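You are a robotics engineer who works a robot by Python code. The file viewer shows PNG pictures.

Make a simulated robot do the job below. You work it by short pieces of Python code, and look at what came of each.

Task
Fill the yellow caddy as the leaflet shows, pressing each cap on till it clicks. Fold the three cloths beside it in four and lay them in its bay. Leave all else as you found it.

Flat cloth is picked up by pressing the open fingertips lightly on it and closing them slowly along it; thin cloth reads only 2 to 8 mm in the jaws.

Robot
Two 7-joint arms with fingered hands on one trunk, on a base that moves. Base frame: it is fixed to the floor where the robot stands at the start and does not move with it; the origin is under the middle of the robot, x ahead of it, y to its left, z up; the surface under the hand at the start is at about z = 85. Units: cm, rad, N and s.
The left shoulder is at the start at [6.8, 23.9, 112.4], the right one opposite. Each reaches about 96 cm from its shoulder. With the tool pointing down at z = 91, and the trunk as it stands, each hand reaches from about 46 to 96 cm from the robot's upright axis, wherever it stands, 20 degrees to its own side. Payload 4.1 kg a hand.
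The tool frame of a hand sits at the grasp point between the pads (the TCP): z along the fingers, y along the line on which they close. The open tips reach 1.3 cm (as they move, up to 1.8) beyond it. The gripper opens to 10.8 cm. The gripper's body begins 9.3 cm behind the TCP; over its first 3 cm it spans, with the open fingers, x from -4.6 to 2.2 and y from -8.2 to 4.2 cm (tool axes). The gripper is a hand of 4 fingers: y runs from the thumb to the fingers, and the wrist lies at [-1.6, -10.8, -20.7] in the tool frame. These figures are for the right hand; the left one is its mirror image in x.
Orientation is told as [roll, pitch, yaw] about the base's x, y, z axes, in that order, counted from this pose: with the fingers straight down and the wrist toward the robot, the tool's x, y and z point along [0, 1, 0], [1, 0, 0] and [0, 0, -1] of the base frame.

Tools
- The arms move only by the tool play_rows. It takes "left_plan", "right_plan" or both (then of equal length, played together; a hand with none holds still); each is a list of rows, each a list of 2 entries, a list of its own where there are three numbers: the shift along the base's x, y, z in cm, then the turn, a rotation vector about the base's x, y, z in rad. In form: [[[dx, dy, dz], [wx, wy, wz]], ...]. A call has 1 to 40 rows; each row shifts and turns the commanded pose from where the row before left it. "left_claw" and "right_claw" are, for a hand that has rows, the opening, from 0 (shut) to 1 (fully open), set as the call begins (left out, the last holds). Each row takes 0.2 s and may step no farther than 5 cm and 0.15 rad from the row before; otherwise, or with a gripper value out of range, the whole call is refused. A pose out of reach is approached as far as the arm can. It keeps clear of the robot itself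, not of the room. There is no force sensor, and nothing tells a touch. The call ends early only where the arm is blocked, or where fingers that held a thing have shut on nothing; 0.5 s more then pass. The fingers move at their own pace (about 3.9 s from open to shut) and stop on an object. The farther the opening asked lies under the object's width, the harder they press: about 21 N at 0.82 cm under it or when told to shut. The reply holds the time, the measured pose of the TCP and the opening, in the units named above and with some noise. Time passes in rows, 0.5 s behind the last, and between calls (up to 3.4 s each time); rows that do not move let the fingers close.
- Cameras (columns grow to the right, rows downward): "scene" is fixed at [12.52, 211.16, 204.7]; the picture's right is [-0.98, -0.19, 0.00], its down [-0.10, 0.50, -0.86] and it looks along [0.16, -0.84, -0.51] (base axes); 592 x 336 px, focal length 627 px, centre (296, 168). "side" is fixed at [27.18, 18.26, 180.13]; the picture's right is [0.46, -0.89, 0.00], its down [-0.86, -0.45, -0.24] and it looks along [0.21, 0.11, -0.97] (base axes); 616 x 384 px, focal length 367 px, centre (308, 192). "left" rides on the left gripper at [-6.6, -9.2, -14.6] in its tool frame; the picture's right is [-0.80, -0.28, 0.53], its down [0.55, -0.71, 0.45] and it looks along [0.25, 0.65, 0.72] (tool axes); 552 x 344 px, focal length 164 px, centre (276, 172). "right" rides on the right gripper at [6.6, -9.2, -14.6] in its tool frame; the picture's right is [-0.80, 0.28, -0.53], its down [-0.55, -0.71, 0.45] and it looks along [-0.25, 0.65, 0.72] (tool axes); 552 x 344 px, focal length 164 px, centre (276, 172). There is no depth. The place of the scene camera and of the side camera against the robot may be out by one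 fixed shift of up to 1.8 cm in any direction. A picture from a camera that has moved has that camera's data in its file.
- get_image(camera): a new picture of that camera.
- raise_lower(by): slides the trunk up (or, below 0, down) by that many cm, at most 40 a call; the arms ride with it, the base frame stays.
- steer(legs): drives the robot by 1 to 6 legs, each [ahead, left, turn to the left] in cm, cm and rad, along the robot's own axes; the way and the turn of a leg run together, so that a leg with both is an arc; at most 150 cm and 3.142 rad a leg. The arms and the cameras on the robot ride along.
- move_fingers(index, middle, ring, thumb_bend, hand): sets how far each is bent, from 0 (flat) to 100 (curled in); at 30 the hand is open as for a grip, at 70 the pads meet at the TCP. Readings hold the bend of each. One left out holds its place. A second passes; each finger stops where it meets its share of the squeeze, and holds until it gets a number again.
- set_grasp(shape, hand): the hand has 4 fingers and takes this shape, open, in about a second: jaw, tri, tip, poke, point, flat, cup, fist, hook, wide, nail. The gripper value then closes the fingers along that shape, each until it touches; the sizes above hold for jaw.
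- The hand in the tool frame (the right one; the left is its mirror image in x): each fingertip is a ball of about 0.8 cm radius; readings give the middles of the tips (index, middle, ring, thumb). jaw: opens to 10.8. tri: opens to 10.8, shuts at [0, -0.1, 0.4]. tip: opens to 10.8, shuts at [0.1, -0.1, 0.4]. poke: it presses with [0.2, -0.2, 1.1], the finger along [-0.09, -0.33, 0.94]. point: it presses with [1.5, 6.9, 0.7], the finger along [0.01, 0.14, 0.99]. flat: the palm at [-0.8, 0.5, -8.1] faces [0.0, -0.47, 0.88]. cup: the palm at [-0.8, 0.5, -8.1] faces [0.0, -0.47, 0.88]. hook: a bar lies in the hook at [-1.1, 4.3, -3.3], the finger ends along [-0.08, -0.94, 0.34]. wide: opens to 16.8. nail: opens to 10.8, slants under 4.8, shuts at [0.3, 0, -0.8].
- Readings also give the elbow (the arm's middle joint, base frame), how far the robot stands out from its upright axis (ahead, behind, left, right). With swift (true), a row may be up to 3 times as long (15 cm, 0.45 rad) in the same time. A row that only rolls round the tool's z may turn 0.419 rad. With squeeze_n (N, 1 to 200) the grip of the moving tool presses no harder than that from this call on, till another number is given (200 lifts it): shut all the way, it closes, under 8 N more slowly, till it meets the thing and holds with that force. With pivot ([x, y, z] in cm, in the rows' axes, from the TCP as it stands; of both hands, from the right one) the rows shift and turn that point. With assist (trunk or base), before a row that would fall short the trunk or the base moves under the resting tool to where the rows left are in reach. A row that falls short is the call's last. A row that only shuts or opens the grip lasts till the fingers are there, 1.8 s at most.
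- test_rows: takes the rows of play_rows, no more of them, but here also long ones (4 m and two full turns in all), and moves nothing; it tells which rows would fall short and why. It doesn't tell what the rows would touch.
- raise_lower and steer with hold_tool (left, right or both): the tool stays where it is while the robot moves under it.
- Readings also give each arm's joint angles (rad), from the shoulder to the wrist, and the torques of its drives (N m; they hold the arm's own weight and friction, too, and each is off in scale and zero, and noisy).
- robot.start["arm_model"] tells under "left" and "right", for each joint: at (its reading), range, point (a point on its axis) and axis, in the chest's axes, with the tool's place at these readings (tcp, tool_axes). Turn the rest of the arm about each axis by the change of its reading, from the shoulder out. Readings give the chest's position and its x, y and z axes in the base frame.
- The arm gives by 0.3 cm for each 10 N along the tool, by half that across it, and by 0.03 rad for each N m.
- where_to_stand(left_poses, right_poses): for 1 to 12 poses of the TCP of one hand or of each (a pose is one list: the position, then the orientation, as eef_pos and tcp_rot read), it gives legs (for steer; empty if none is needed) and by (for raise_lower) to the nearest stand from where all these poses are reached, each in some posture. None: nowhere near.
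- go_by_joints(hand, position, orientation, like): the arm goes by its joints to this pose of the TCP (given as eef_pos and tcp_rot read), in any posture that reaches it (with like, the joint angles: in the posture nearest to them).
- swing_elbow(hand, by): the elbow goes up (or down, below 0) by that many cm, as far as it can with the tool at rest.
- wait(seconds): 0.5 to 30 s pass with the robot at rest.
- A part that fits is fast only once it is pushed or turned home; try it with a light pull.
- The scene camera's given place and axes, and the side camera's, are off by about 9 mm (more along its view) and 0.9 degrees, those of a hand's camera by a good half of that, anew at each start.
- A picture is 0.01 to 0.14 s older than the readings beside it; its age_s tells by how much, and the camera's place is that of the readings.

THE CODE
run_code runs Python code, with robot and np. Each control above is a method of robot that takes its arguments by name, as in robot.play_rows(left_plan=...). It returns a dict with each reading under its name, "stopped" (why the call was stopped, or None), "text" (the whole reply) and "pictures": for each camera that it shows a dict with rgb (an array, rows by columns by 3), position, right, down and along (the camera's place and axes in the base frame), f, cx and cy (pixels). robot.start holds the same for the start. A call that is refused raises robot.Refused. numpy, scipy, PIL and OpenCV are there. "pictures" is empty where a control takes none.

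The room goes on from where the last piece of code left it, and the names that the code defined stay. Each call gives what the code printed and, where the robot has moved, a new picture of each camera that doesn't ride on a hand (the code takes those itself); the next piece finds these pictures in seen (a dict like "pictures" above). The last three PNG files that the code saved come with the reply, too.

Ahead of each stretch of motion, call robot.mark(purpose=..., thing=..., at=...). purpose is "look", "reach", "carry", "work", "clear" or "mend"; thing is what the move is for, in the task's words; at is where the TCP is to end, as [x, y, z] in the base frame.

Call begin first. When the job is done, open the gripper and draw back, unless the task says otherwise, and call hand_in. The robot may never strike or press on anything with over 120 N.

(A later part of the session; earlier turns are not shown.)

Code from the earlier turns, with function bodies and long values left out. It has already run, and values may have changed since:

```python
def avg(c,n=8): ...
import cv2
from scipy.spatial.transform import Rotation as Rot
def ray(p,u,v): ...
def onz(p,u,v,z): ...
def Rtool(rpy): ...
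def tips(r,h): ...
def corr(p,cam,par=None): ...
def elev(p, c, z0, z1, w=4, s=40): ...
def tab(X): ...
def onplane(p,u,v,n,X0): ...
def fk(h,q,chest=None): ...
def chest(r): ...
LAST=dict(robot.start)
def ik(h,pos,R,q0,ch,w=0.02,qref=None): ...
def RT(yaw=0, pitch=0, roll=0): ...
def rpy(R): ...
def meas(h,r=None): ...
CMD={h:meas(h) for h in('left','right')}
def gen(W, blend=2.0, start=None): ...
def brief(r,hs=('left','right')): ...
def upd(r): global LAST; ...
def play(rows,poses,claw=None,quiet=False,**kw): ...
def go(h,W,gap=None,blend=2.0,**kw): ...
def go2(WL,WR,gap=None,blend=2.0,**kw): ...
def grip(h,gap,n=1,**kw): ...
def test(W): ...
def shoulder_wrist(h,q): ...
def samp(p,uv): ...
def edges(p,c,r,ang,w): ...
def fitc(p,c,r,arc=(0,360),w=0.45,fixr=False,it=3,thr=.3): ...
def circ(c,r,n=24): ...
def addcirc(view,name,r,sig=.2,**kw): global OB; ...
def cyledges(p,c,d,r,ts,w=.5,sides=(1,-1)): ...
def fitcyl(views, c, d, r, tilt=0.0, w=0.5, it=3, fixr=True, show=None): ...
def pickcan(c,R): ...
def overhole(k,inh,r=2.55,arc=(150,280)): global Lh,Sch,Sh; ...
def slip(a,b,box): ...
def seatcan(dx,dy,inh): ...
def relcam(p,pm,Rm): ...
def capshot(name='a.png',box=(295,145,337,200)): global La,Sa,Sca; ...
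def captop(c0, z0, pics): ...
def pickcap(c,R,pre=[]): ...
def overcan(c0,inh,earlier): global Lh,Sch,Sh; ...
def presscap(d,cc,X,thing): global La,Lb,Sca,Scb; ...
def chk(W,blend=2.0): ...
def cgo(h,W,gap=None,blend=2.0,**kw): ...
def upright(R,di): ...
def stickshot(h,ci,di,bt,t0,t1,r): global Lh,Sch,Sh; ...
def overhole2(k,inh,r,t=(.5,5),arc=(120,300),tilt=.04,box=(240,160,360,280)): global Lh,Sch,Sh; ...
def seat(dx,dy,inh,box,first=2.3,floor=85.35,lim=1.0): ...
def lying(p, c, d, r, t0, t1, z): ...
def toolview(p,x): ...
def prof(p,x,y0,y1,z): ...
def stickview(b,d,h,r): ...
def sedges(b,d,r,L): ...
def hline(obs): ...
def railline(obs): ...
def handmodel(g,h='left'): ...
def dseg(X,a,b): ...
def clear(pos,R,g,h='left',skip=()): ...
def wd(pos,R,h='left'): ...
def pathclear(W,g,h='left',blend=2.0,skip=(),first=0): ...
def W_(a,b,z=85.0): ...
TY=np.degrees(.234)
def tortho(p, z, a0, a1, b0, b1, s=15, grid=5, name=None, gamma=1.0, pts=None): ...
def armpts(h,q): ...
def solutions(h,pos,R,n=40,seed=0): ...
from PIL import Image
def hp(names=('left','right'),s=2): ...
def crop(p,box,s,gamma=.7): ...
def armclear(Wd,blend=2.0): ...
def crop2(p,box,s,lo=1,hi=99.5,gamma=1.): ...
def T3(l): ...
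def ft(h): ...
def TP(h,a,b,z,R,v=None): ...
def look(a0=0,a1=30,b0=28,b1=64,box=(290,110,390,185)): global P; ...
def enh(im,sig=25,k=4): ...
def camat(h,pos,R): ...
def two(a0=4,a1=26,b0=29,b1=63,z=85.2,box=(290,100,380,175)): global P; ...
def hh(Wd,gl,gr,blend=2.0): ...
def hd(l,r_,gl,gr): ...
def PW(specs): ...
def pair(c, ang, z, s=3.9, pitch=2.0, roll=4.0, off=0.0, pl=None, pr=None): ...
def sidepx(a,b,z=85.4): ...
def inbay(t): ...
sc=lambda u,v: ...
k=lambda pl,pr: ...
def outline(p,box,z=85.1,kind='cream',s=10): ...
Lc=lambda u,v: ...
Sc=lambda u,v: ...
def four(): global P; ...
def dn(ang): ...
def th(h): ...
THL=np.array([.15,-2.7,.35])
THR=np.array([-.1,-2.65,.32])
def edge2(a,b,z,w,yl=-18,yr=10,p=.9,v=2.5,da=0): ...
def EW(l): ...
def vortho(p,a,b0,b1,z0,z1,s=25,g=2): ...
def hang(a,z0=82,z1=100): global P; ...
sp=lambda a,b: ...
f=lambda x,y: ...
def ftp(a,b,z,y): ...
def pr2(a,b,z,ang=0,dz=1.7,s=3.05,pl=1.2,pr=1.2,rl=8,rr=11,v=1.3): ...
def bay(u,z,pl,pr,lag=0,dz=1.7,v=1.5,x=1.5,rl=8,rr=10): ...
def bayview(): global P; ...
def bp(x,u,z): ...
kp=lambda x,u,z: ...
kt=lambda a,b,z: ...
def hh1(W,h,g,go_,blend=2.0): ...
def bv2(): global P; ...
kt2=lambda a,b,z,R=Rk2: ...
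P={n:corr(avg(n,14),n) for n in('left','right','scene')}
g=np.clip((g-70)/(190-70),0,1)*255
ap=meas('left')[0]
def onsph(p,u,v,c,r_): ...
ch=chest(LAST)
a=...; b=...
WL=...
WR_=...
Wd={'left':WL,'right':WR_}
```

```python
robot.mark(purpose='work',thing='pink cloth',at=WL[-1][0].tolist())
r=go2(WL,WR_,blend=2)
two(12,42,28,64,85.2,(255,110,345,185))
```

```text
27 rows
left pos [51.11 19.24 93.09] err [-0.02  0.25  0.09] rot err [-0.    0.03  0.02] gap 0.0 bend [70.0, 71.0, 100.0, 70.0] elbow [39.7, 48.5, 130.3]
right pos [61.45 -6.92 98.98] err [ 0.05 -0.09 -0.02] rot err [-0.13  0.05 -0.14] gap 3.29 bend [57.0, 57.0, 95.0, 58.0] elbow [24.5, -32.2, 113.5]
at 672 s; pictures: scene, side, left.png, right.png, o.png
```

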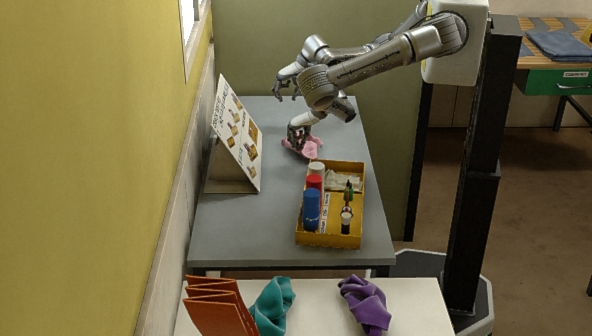

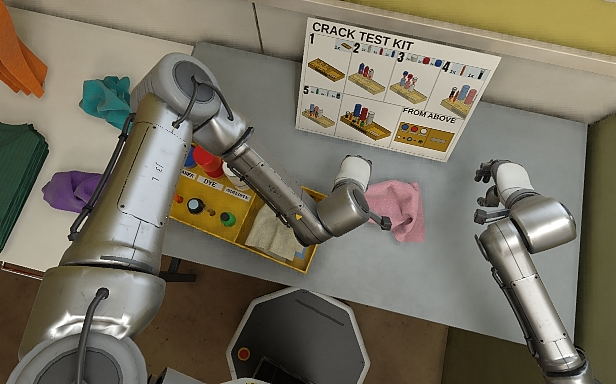

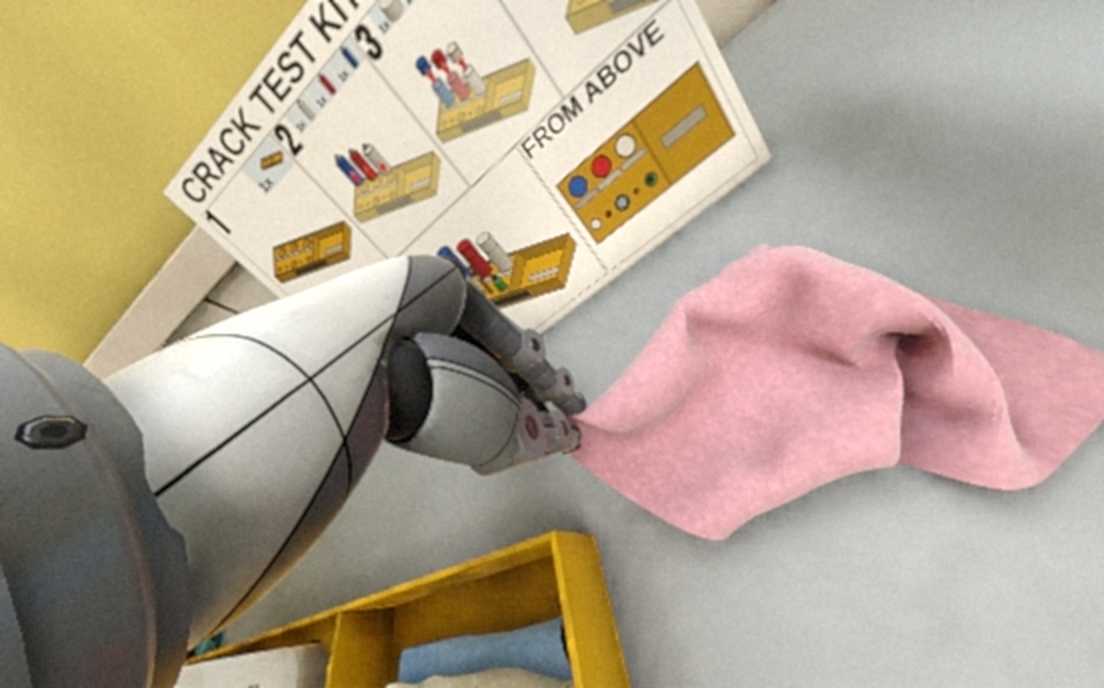

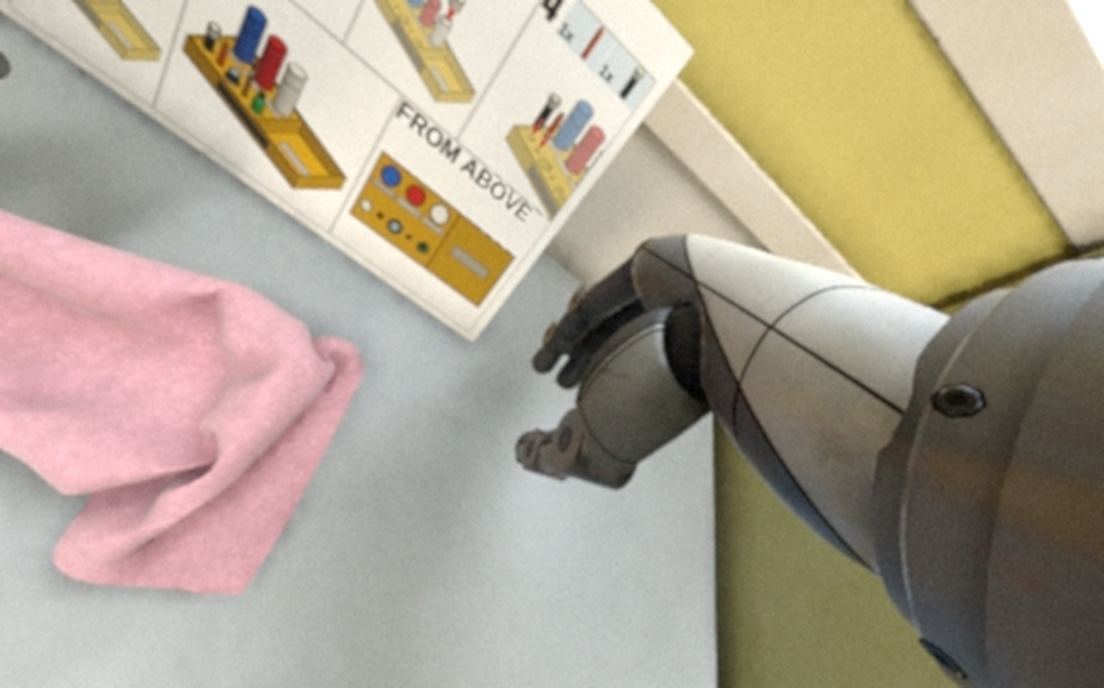

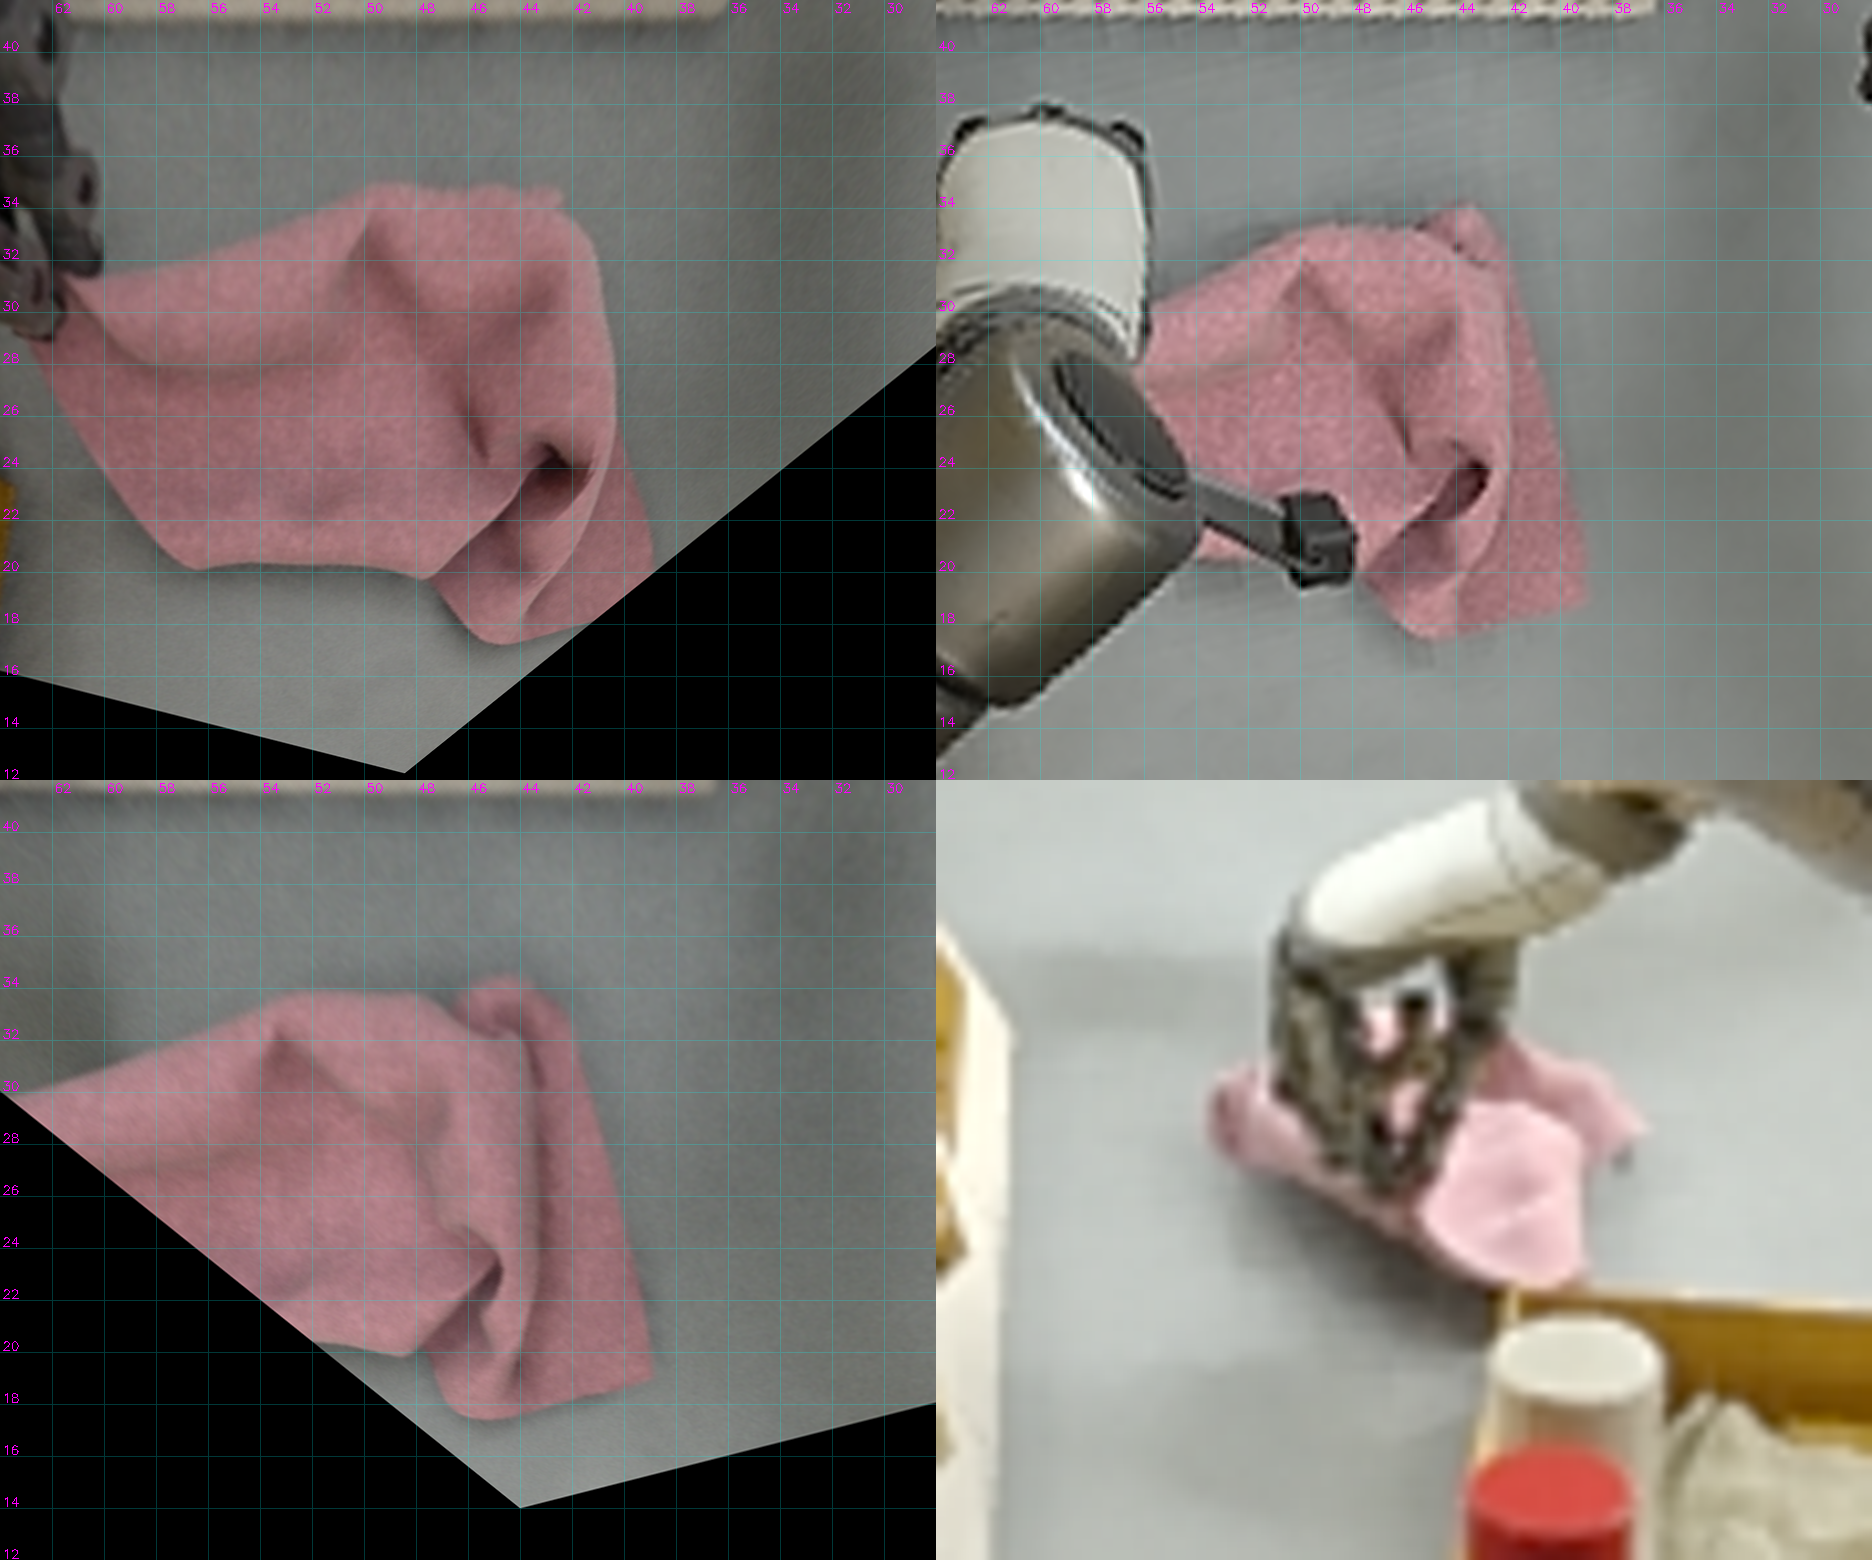

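```python
W=[(W_(26.5,55,103),RT(TY-3,1,0),2.2),(W_(26.5,50.5,110.5),RT(TY-3,1,0),2)]
assert chk({'left':W});assert hh1(W,'left',0,3.3)>2
robot.mark(purpose='mend',thing='pink cloth',at=W[-1][0].tolist())
r=go('left',W)
def hv():
    global P
    P={n:corr(avg(n,8),n) for n in('left','right','scene','side')}
    a=crop2(P['left'],(250,110,490,344),4,1,99.5);b=crop2(P['right'],(0,40,240,274),4,1,99.5)
    Image.fromarray(np.hstack([a,b])).save('o.png')
    Image.fromarray(np.hstack([crop2(P['scene'],(265,85,335,175),10,1,99.5),crop2(P['side'],(350,150,440,240),10,1,99.5)])).save('z.png')
hv()
```

```text
left 12 rows; wrist distance 44.6..47.8 max step 2.06 0.000
in reach
to other hand [12.4 12.  11.   9.9  8.9  8.3  7.9  7.7  7.7  8.   8.1  7.7] min after 2: 7.63
12 rows
left pos [ 52.69  10.29 110.62] err [-0.04  0.17  0.12] rot err [-0.    0.03  0.02] gap 0.0 bend [70.0, 71.0, 100.0, 70.0] elbow [43.9, 42.7, 140.6]
at 678 s; pictures: scene, side, o.png, z.png
```

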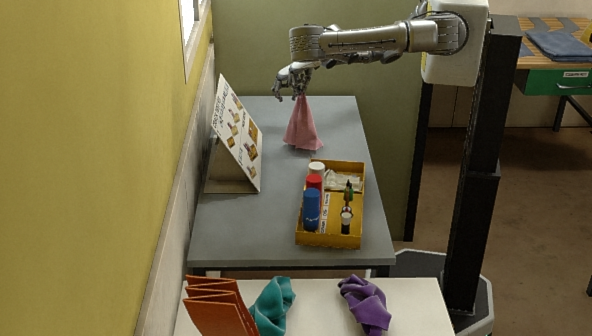

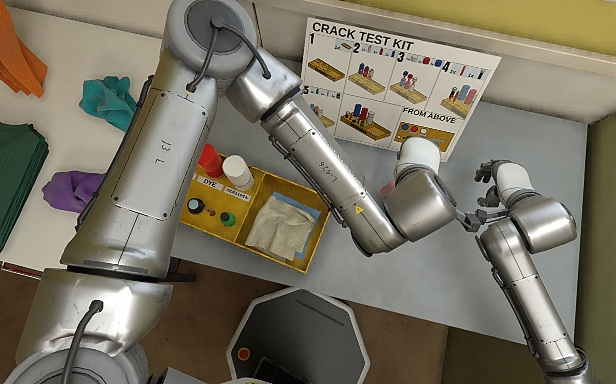

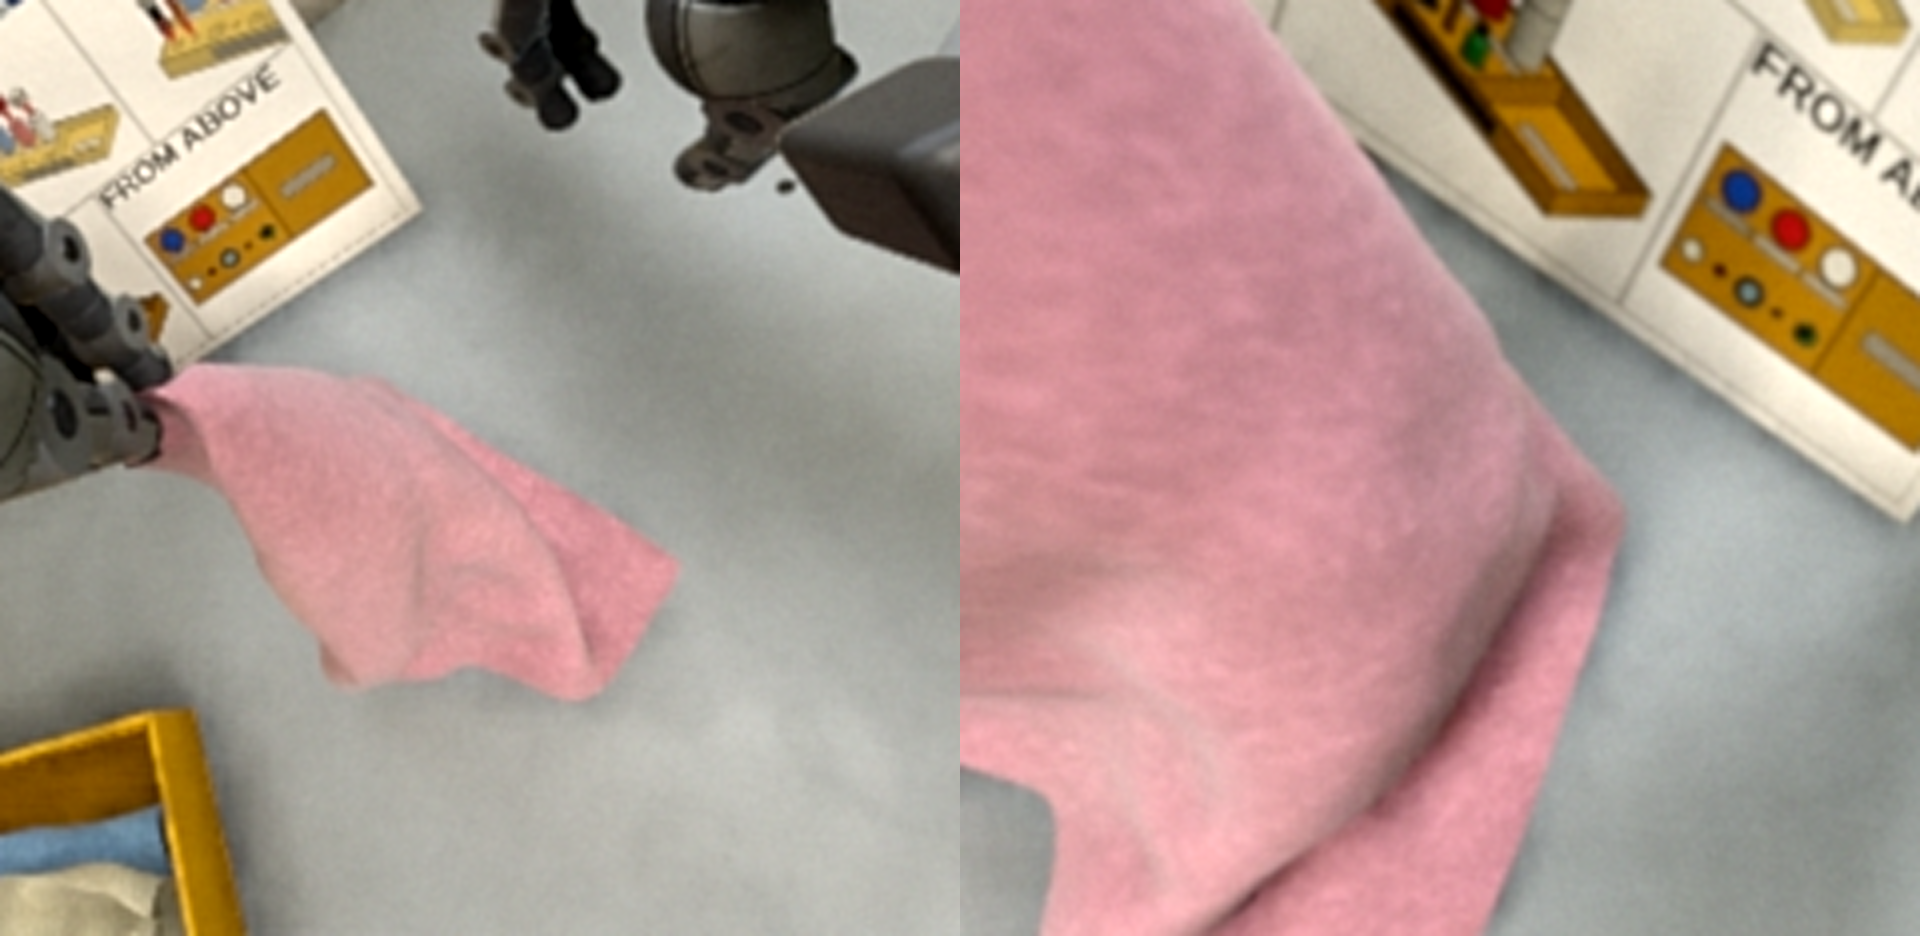

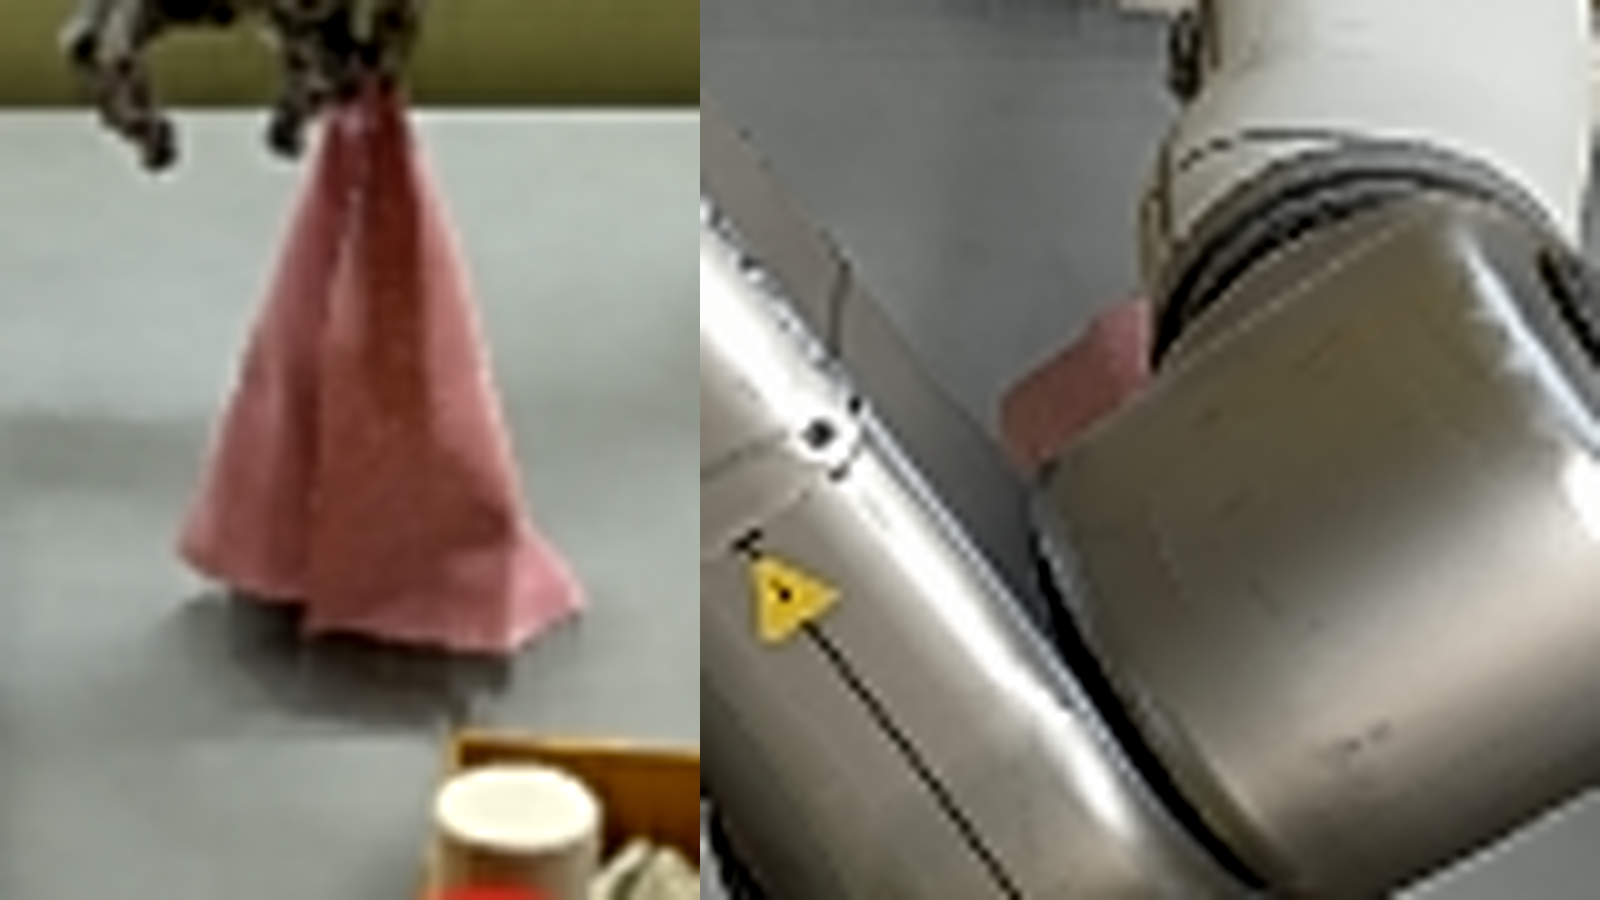

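```python
ap=meas('left')[0]
X=T3([(P['scene'],265+178/10,85+548/10),(P['right'],(1622-960)/4,40+512/4)]);print(X,np.linalg.norm(W_(*X[0])-ap))
X2=T3([(P['left'],250+365/4,110+376/4),(P['right'],(1622-960)/4,40+512/4)]);print(X2,np.linalg.norm(W_(*X2[0])-ap))
c3=tab(onz(P['left'],250+680/4,110+568/4,85.15));print('C3',c3,np.linalg.norm(c3-X[0]))
for L in(23.5,24.5,25.5): print('C4',L,onsph(P['scene'],265+178/10,85+548/10,ap,L))
for L in(22,23,24): print('C2',L,onsph(P['scene'],265+303/10,85+632/10,ap,L))
Image.fromarray(np.hstack([tortho(P['left'],85.2,12,42,34,64,30,2),tortho(P['right'],85.2,12,42,34,64,30,2)])).save('o.png')
```

```text
(array([33.1 , 45.23, 87.42]), array([[ 0.1,  0. ],
       [ 0.3, -0.2]])) 24.727006401900567
(array([33.3 , 45.4 , 86.87]), array([[-0., -0.],
       [-0.,  0.]])) 25.260712894686275
C3 [19.62 39.34 85.15] 14.884510223776859
C4 23.5 [array([ 33.4,  71.4, 101.9]), array([33.2, 47. , 88.4])]
C4 24.5 [array([ 33.4,  72.8, 102.7]), array([33.1, 45.5, 87.6])]
C4 25.5 [array([ 33.4,  74.1, 103.4]), array([33.1, 44.2, 86.9])]
C2 22 [array([29. , 67. , 96.1]), array([28.6, 54.8, 89.1])]
C2 23 [array([29.1, 69.3, 97.4]), array([28.5, 52.4, 87.8])]
C2 24 [array([29.1, 71.2, 98.5]), array([28.5, 50.6, 86.7])]
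at 678 s; pictures: o.png
```

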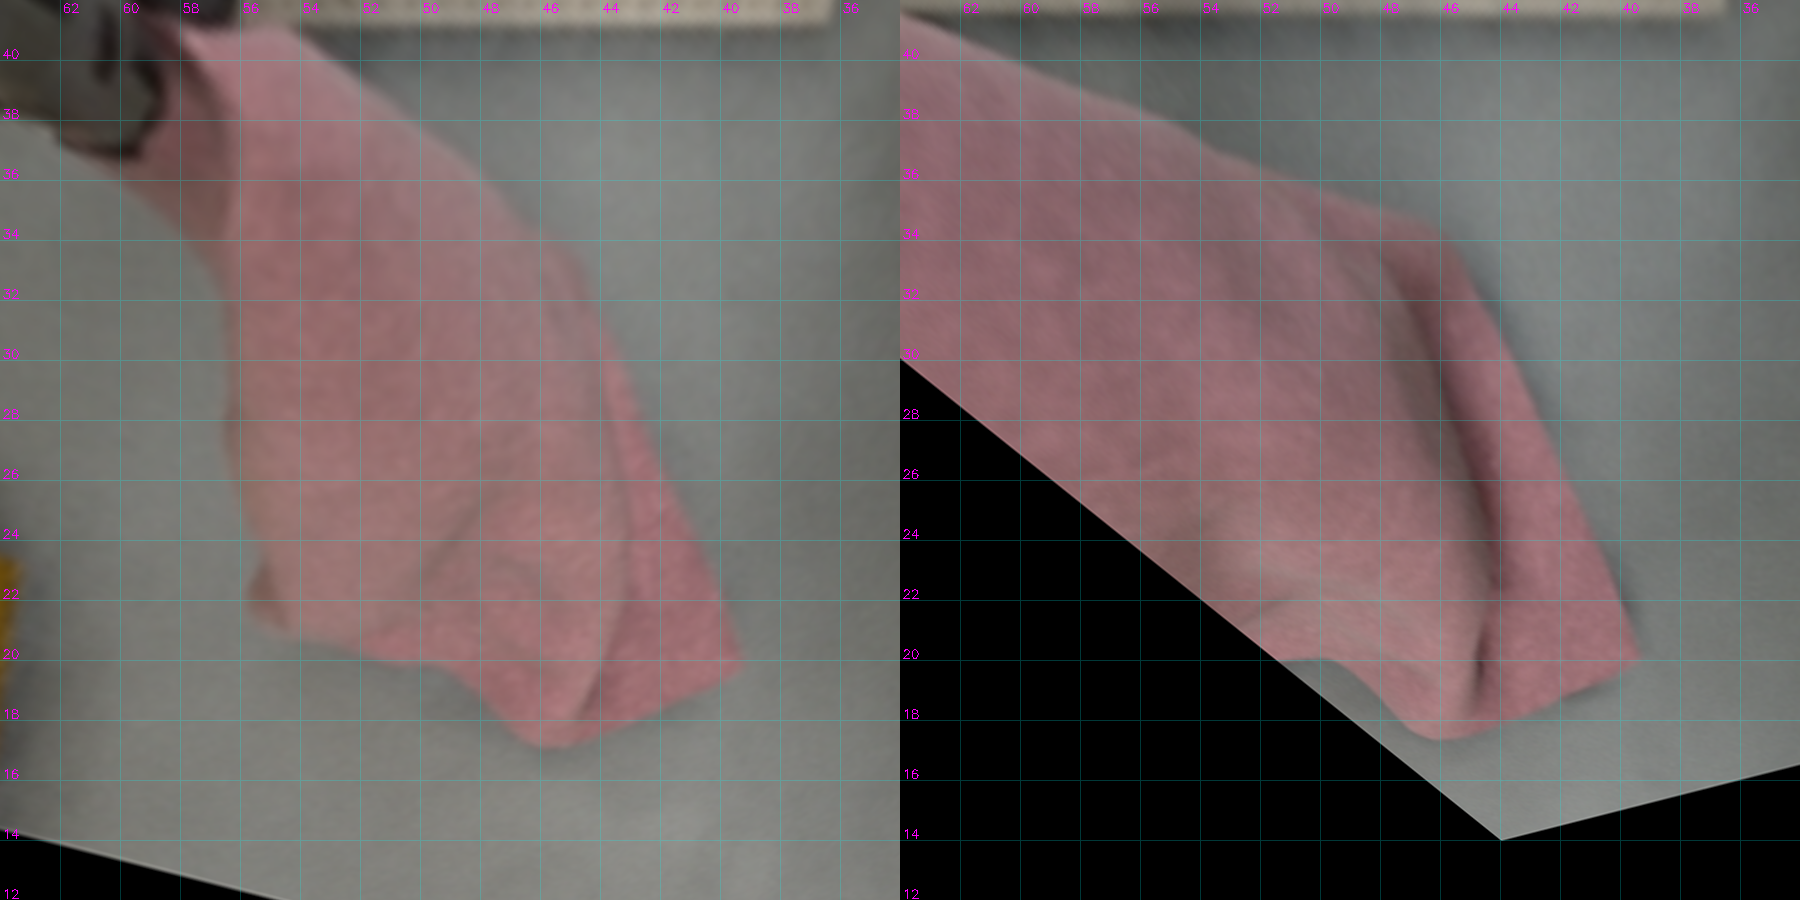

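```python
print(THL,THR,LAST['right_fingertips'])
THr=np.array(LAST['right_fingertips'][3])
Rq=RT(TY+5,22,0)
WL=[(W_(26,52.5,109.5),RT(TY-3,1,0),1),(W_(25.5,55,108),RT(TY-3,1,0),1)]
WR_=[(TP('right',29.5,36,95,RT(TY+4,12,0),THr),RT(TY+4,12,0),2),(TP('right',29.5,41,89.5,Rq,THr),Rq,1.5)]
Wd={'left':WL,'right':WR_}
pathclear(WR_,3.5,'right');assert chk(Wd);armclear(Wd);hh(Wd,0,3.5)
robot.mark(purpose='mend',thing='pink cloth',at=WR_[-1][0].tolist())
r=go2(WL,WR_)
def v3(a0=14,a1=42,b0=32,b1=62,z=85.2,box=(265,95,340,175)):
    global P
    P={n:corr(avg(n,6),n) for n in('left','right','scene','side')};s=930/(b1-b0)
    a,b,c=[tortho(P[n],z,a0,a1,b0,b1,s,2) for n in('left','right','side')]
    d=cv2.resize(crop2(P['scene'],box,10,1,99.5),(a.shape[1],a.shape[0]))
    Image.fromarray(np.vstack([np.hstack([a,c]),np.hstack([b,d])])).save('o.png')
    Image.fromarray(np.hstack([crop2(P['left'],(230,90,552,344),3,1,99.5),crop2(P['right'],(0,90,322,344),3,1,99.5)])).save('z.png')
v3()
```

```text
[ 0.15 -2.7   0.35] [-0.1  -2.65  0.32] [[0.94, 2.55, 0.35], [-0.93, 2.47, 0.36], [-2.72, -0.67, -6.03], [-0.22, -2.58, 0.29]]
least clearance ((np.float64(7.93), 'leaflet'), 10)
left 10 rows; wrist distance 42.0..44.9 max step 0.78 0.000
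right 10 rows; wrist distance 51.5..54.1 max step 1.88 0.066
in reach
left arm clearance (np.float64(29.7), 'hDev', 10) ik err 0.00 end q [ 1.37  0.69 -1.79  2.26  0.58 -1.57  2.23] elbow [ 25.  88. 139.]
right arm clearance (np.float64(9.9), 'rimlevel', 10) ik err 0.00 end q [ 0.22  0.31 -0.75  1.61 -0.29 -0.68  0.8 ] elbow [-17.  26. 106.]
hand to hand (7.4, 2)
10 rows
left pos [ 50.69  14.49 108.08] err [-0.02  0.23  0.08] rot err [-0.    0.03  0.02] gap 0.0 bend [70.0, 71.0, 100.0, 70.0] elbow [42.6, 46.4, 139.2]
right pos [59.97  2.45 90.71] err [ 0.02 -0.05 -0.03] rot err [-0.32 -0.23 -0.05] gap 3.29 bend [57.0, 57.0, 95.0, 58.0] elbow [15.5, -23.6, 105.8]
at 681 s; pictures: scene, side, o.png, z.png
```

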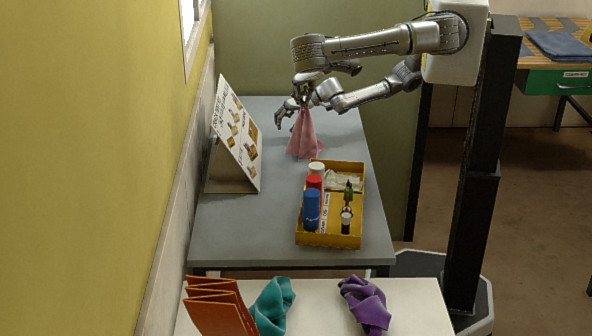

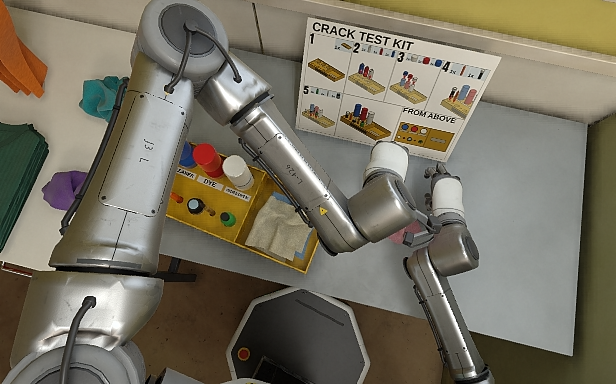

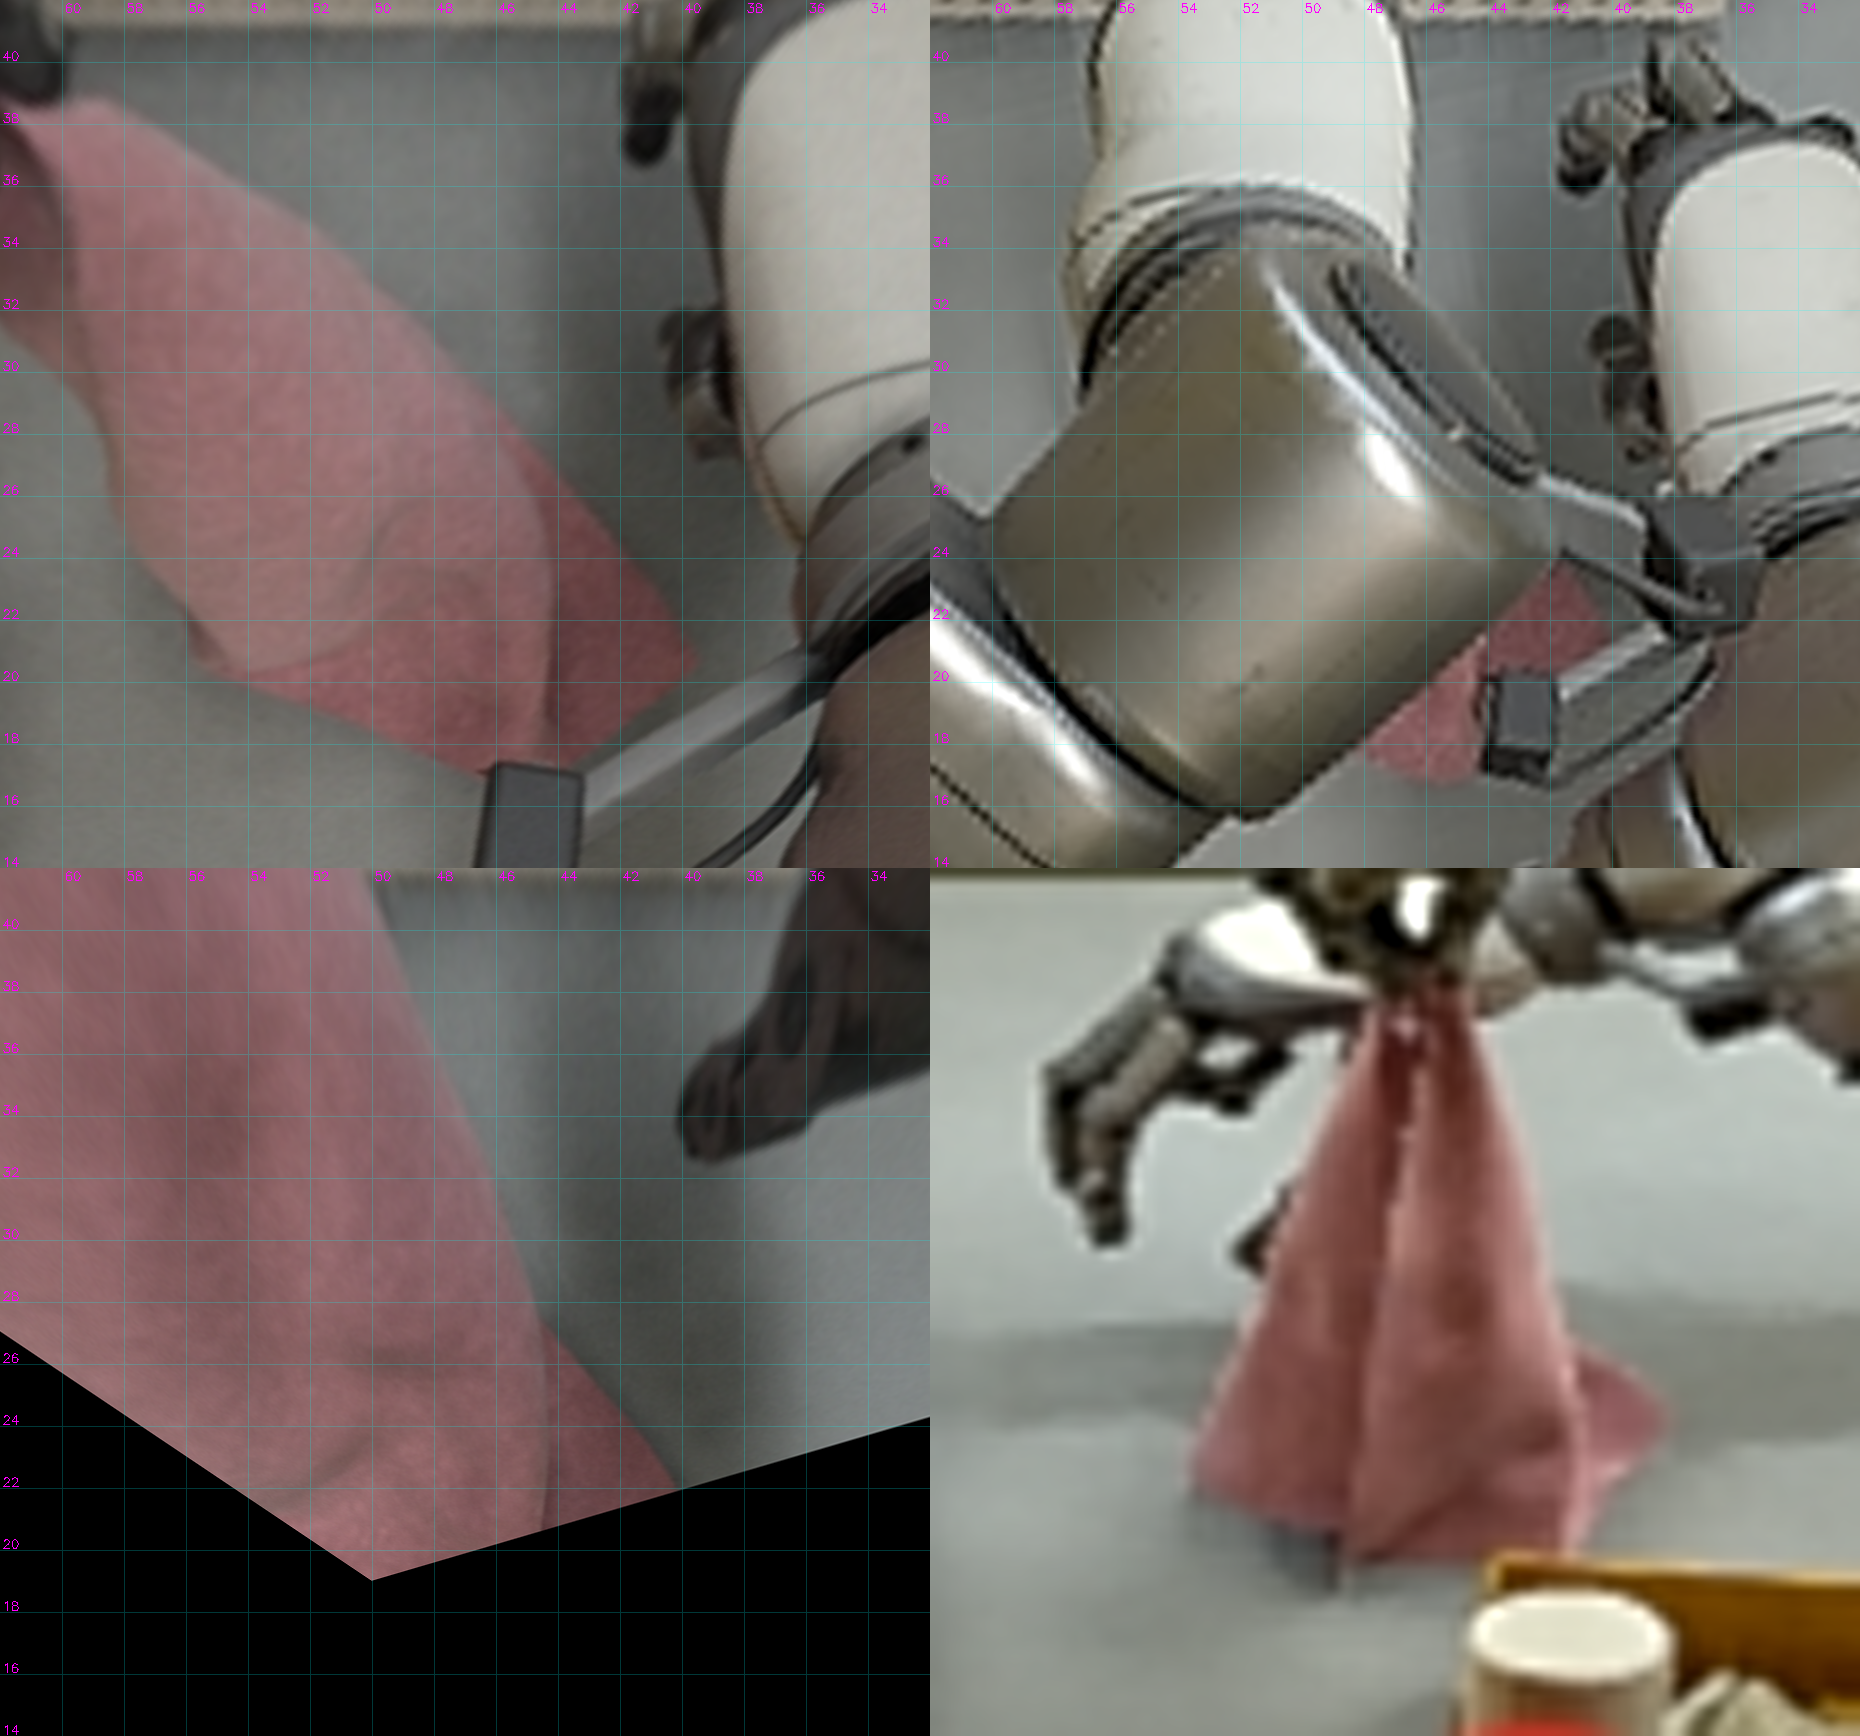

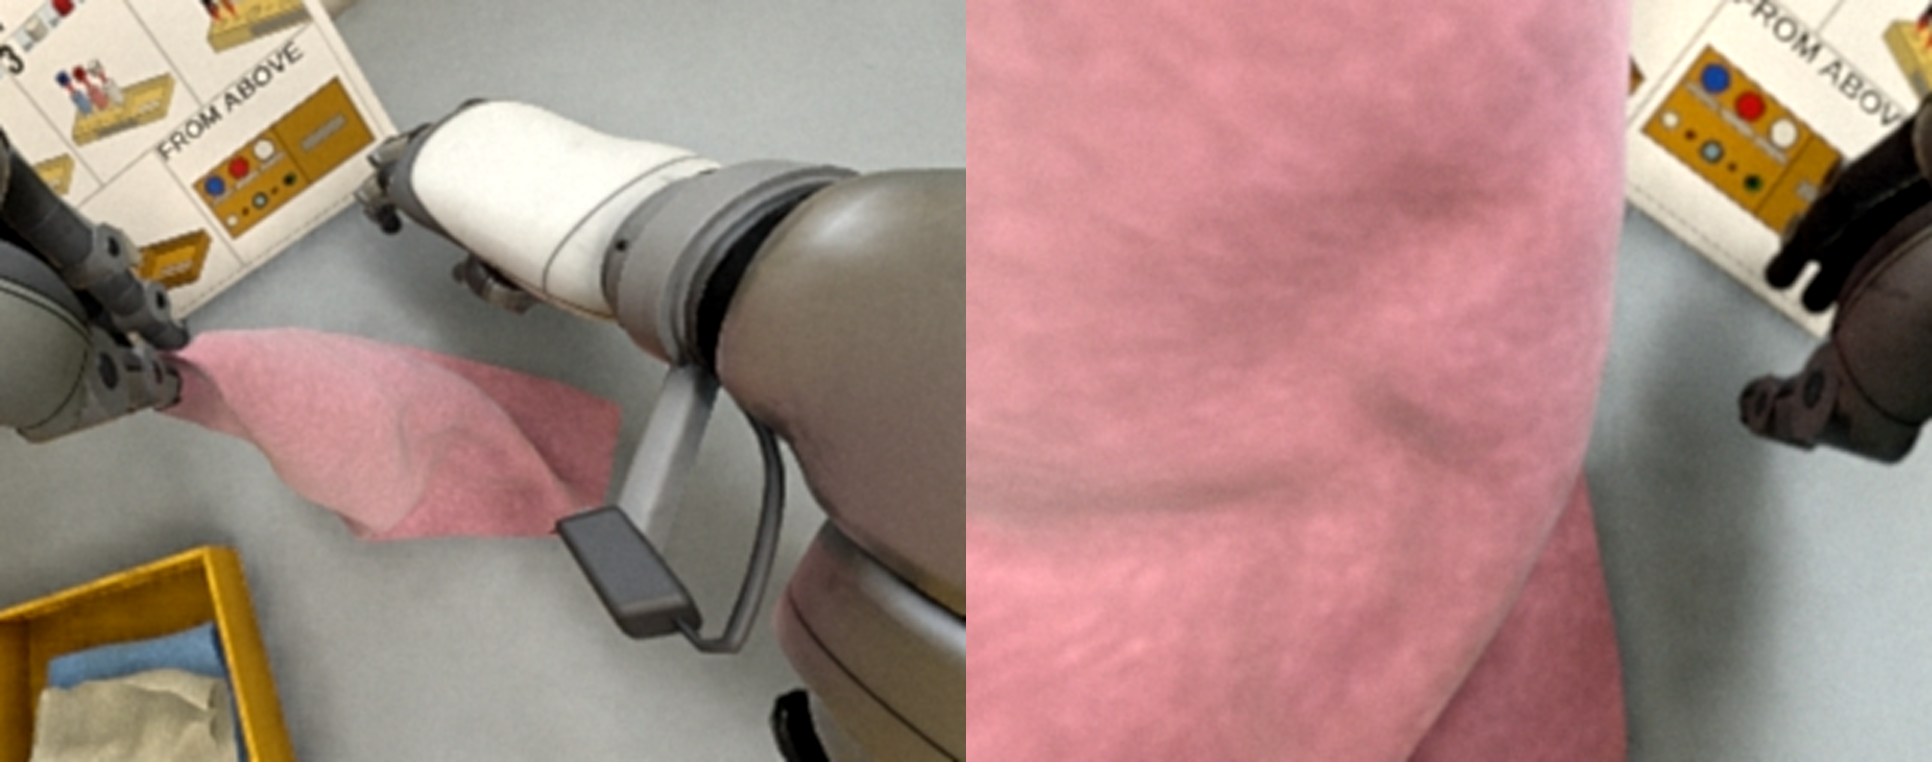

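```python
Rq=RT(TY+5,22,18)
W=[(TP('right',28.6,43.3,87.2,Rq,THr),Rq,1.2),(TP('right',28.2,47.0,86.7,Rq,THr),Rq,1.0),(TP('right',28.1,47.5,85.65,Rq,THr),Rq,.6)]
pathclear(W,3.5,'right');assert chk({'right':W},blend=.6);armclear({'right':W},blend=.6);assert hh1(W,'right',3.3,0,.6)>2
print(tab(W[-1][0]+np.array(LAST['right_fingertips'])@Rq.T).round(2))
robot.mark(purpose='mend',thing='pink cloth',at=W[-1][0].tolist())
r=go('right',W,blend=.6)
print(tab(tips(LAST,'right')).round(2))
v3()
```

```text
least clearance ((np.float64(7.43), 'leaflet'), 11)
right 10 rows; wrist distance 54.3..57.7 max step 1.08 0.103
in reach
right arm clearance (np.float64(4.7), 'rimlevel', 10) ik err 0.00 end q [ 0.21  0.3  -0.8   1.5  -0.08 -0.4   0.83] elbow [-17.  27. 105.]
to other hand [10.2 10.8 11.7 12.7 12.7 12.2 11.8 11.4 11.3 11.5 11.7] min after 2: 11.33
[[32.63 49.02 87.85]
 [32.93 47.27 87.28]
 [28.29 43.17 91.22]
 [28.1  47.5  85.65]]
10 rows
right pos [57.04  8.31 87.22] err [-0.05 -0.09  0.28] rot err [-0.23  0.16  0.03] gap 3.33 bend [57.0, 57.0, 95.0, 58.0] elbow [15.0, -23.0, 105.5]
[[32.56 48.95 88.12]
 [32.86 47.19 87.55]
 [28.24 43.11 91.53]
 [28.27 47.51 86.05]]
at 684 s; pictures: scene, side, o.png, z.png
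```

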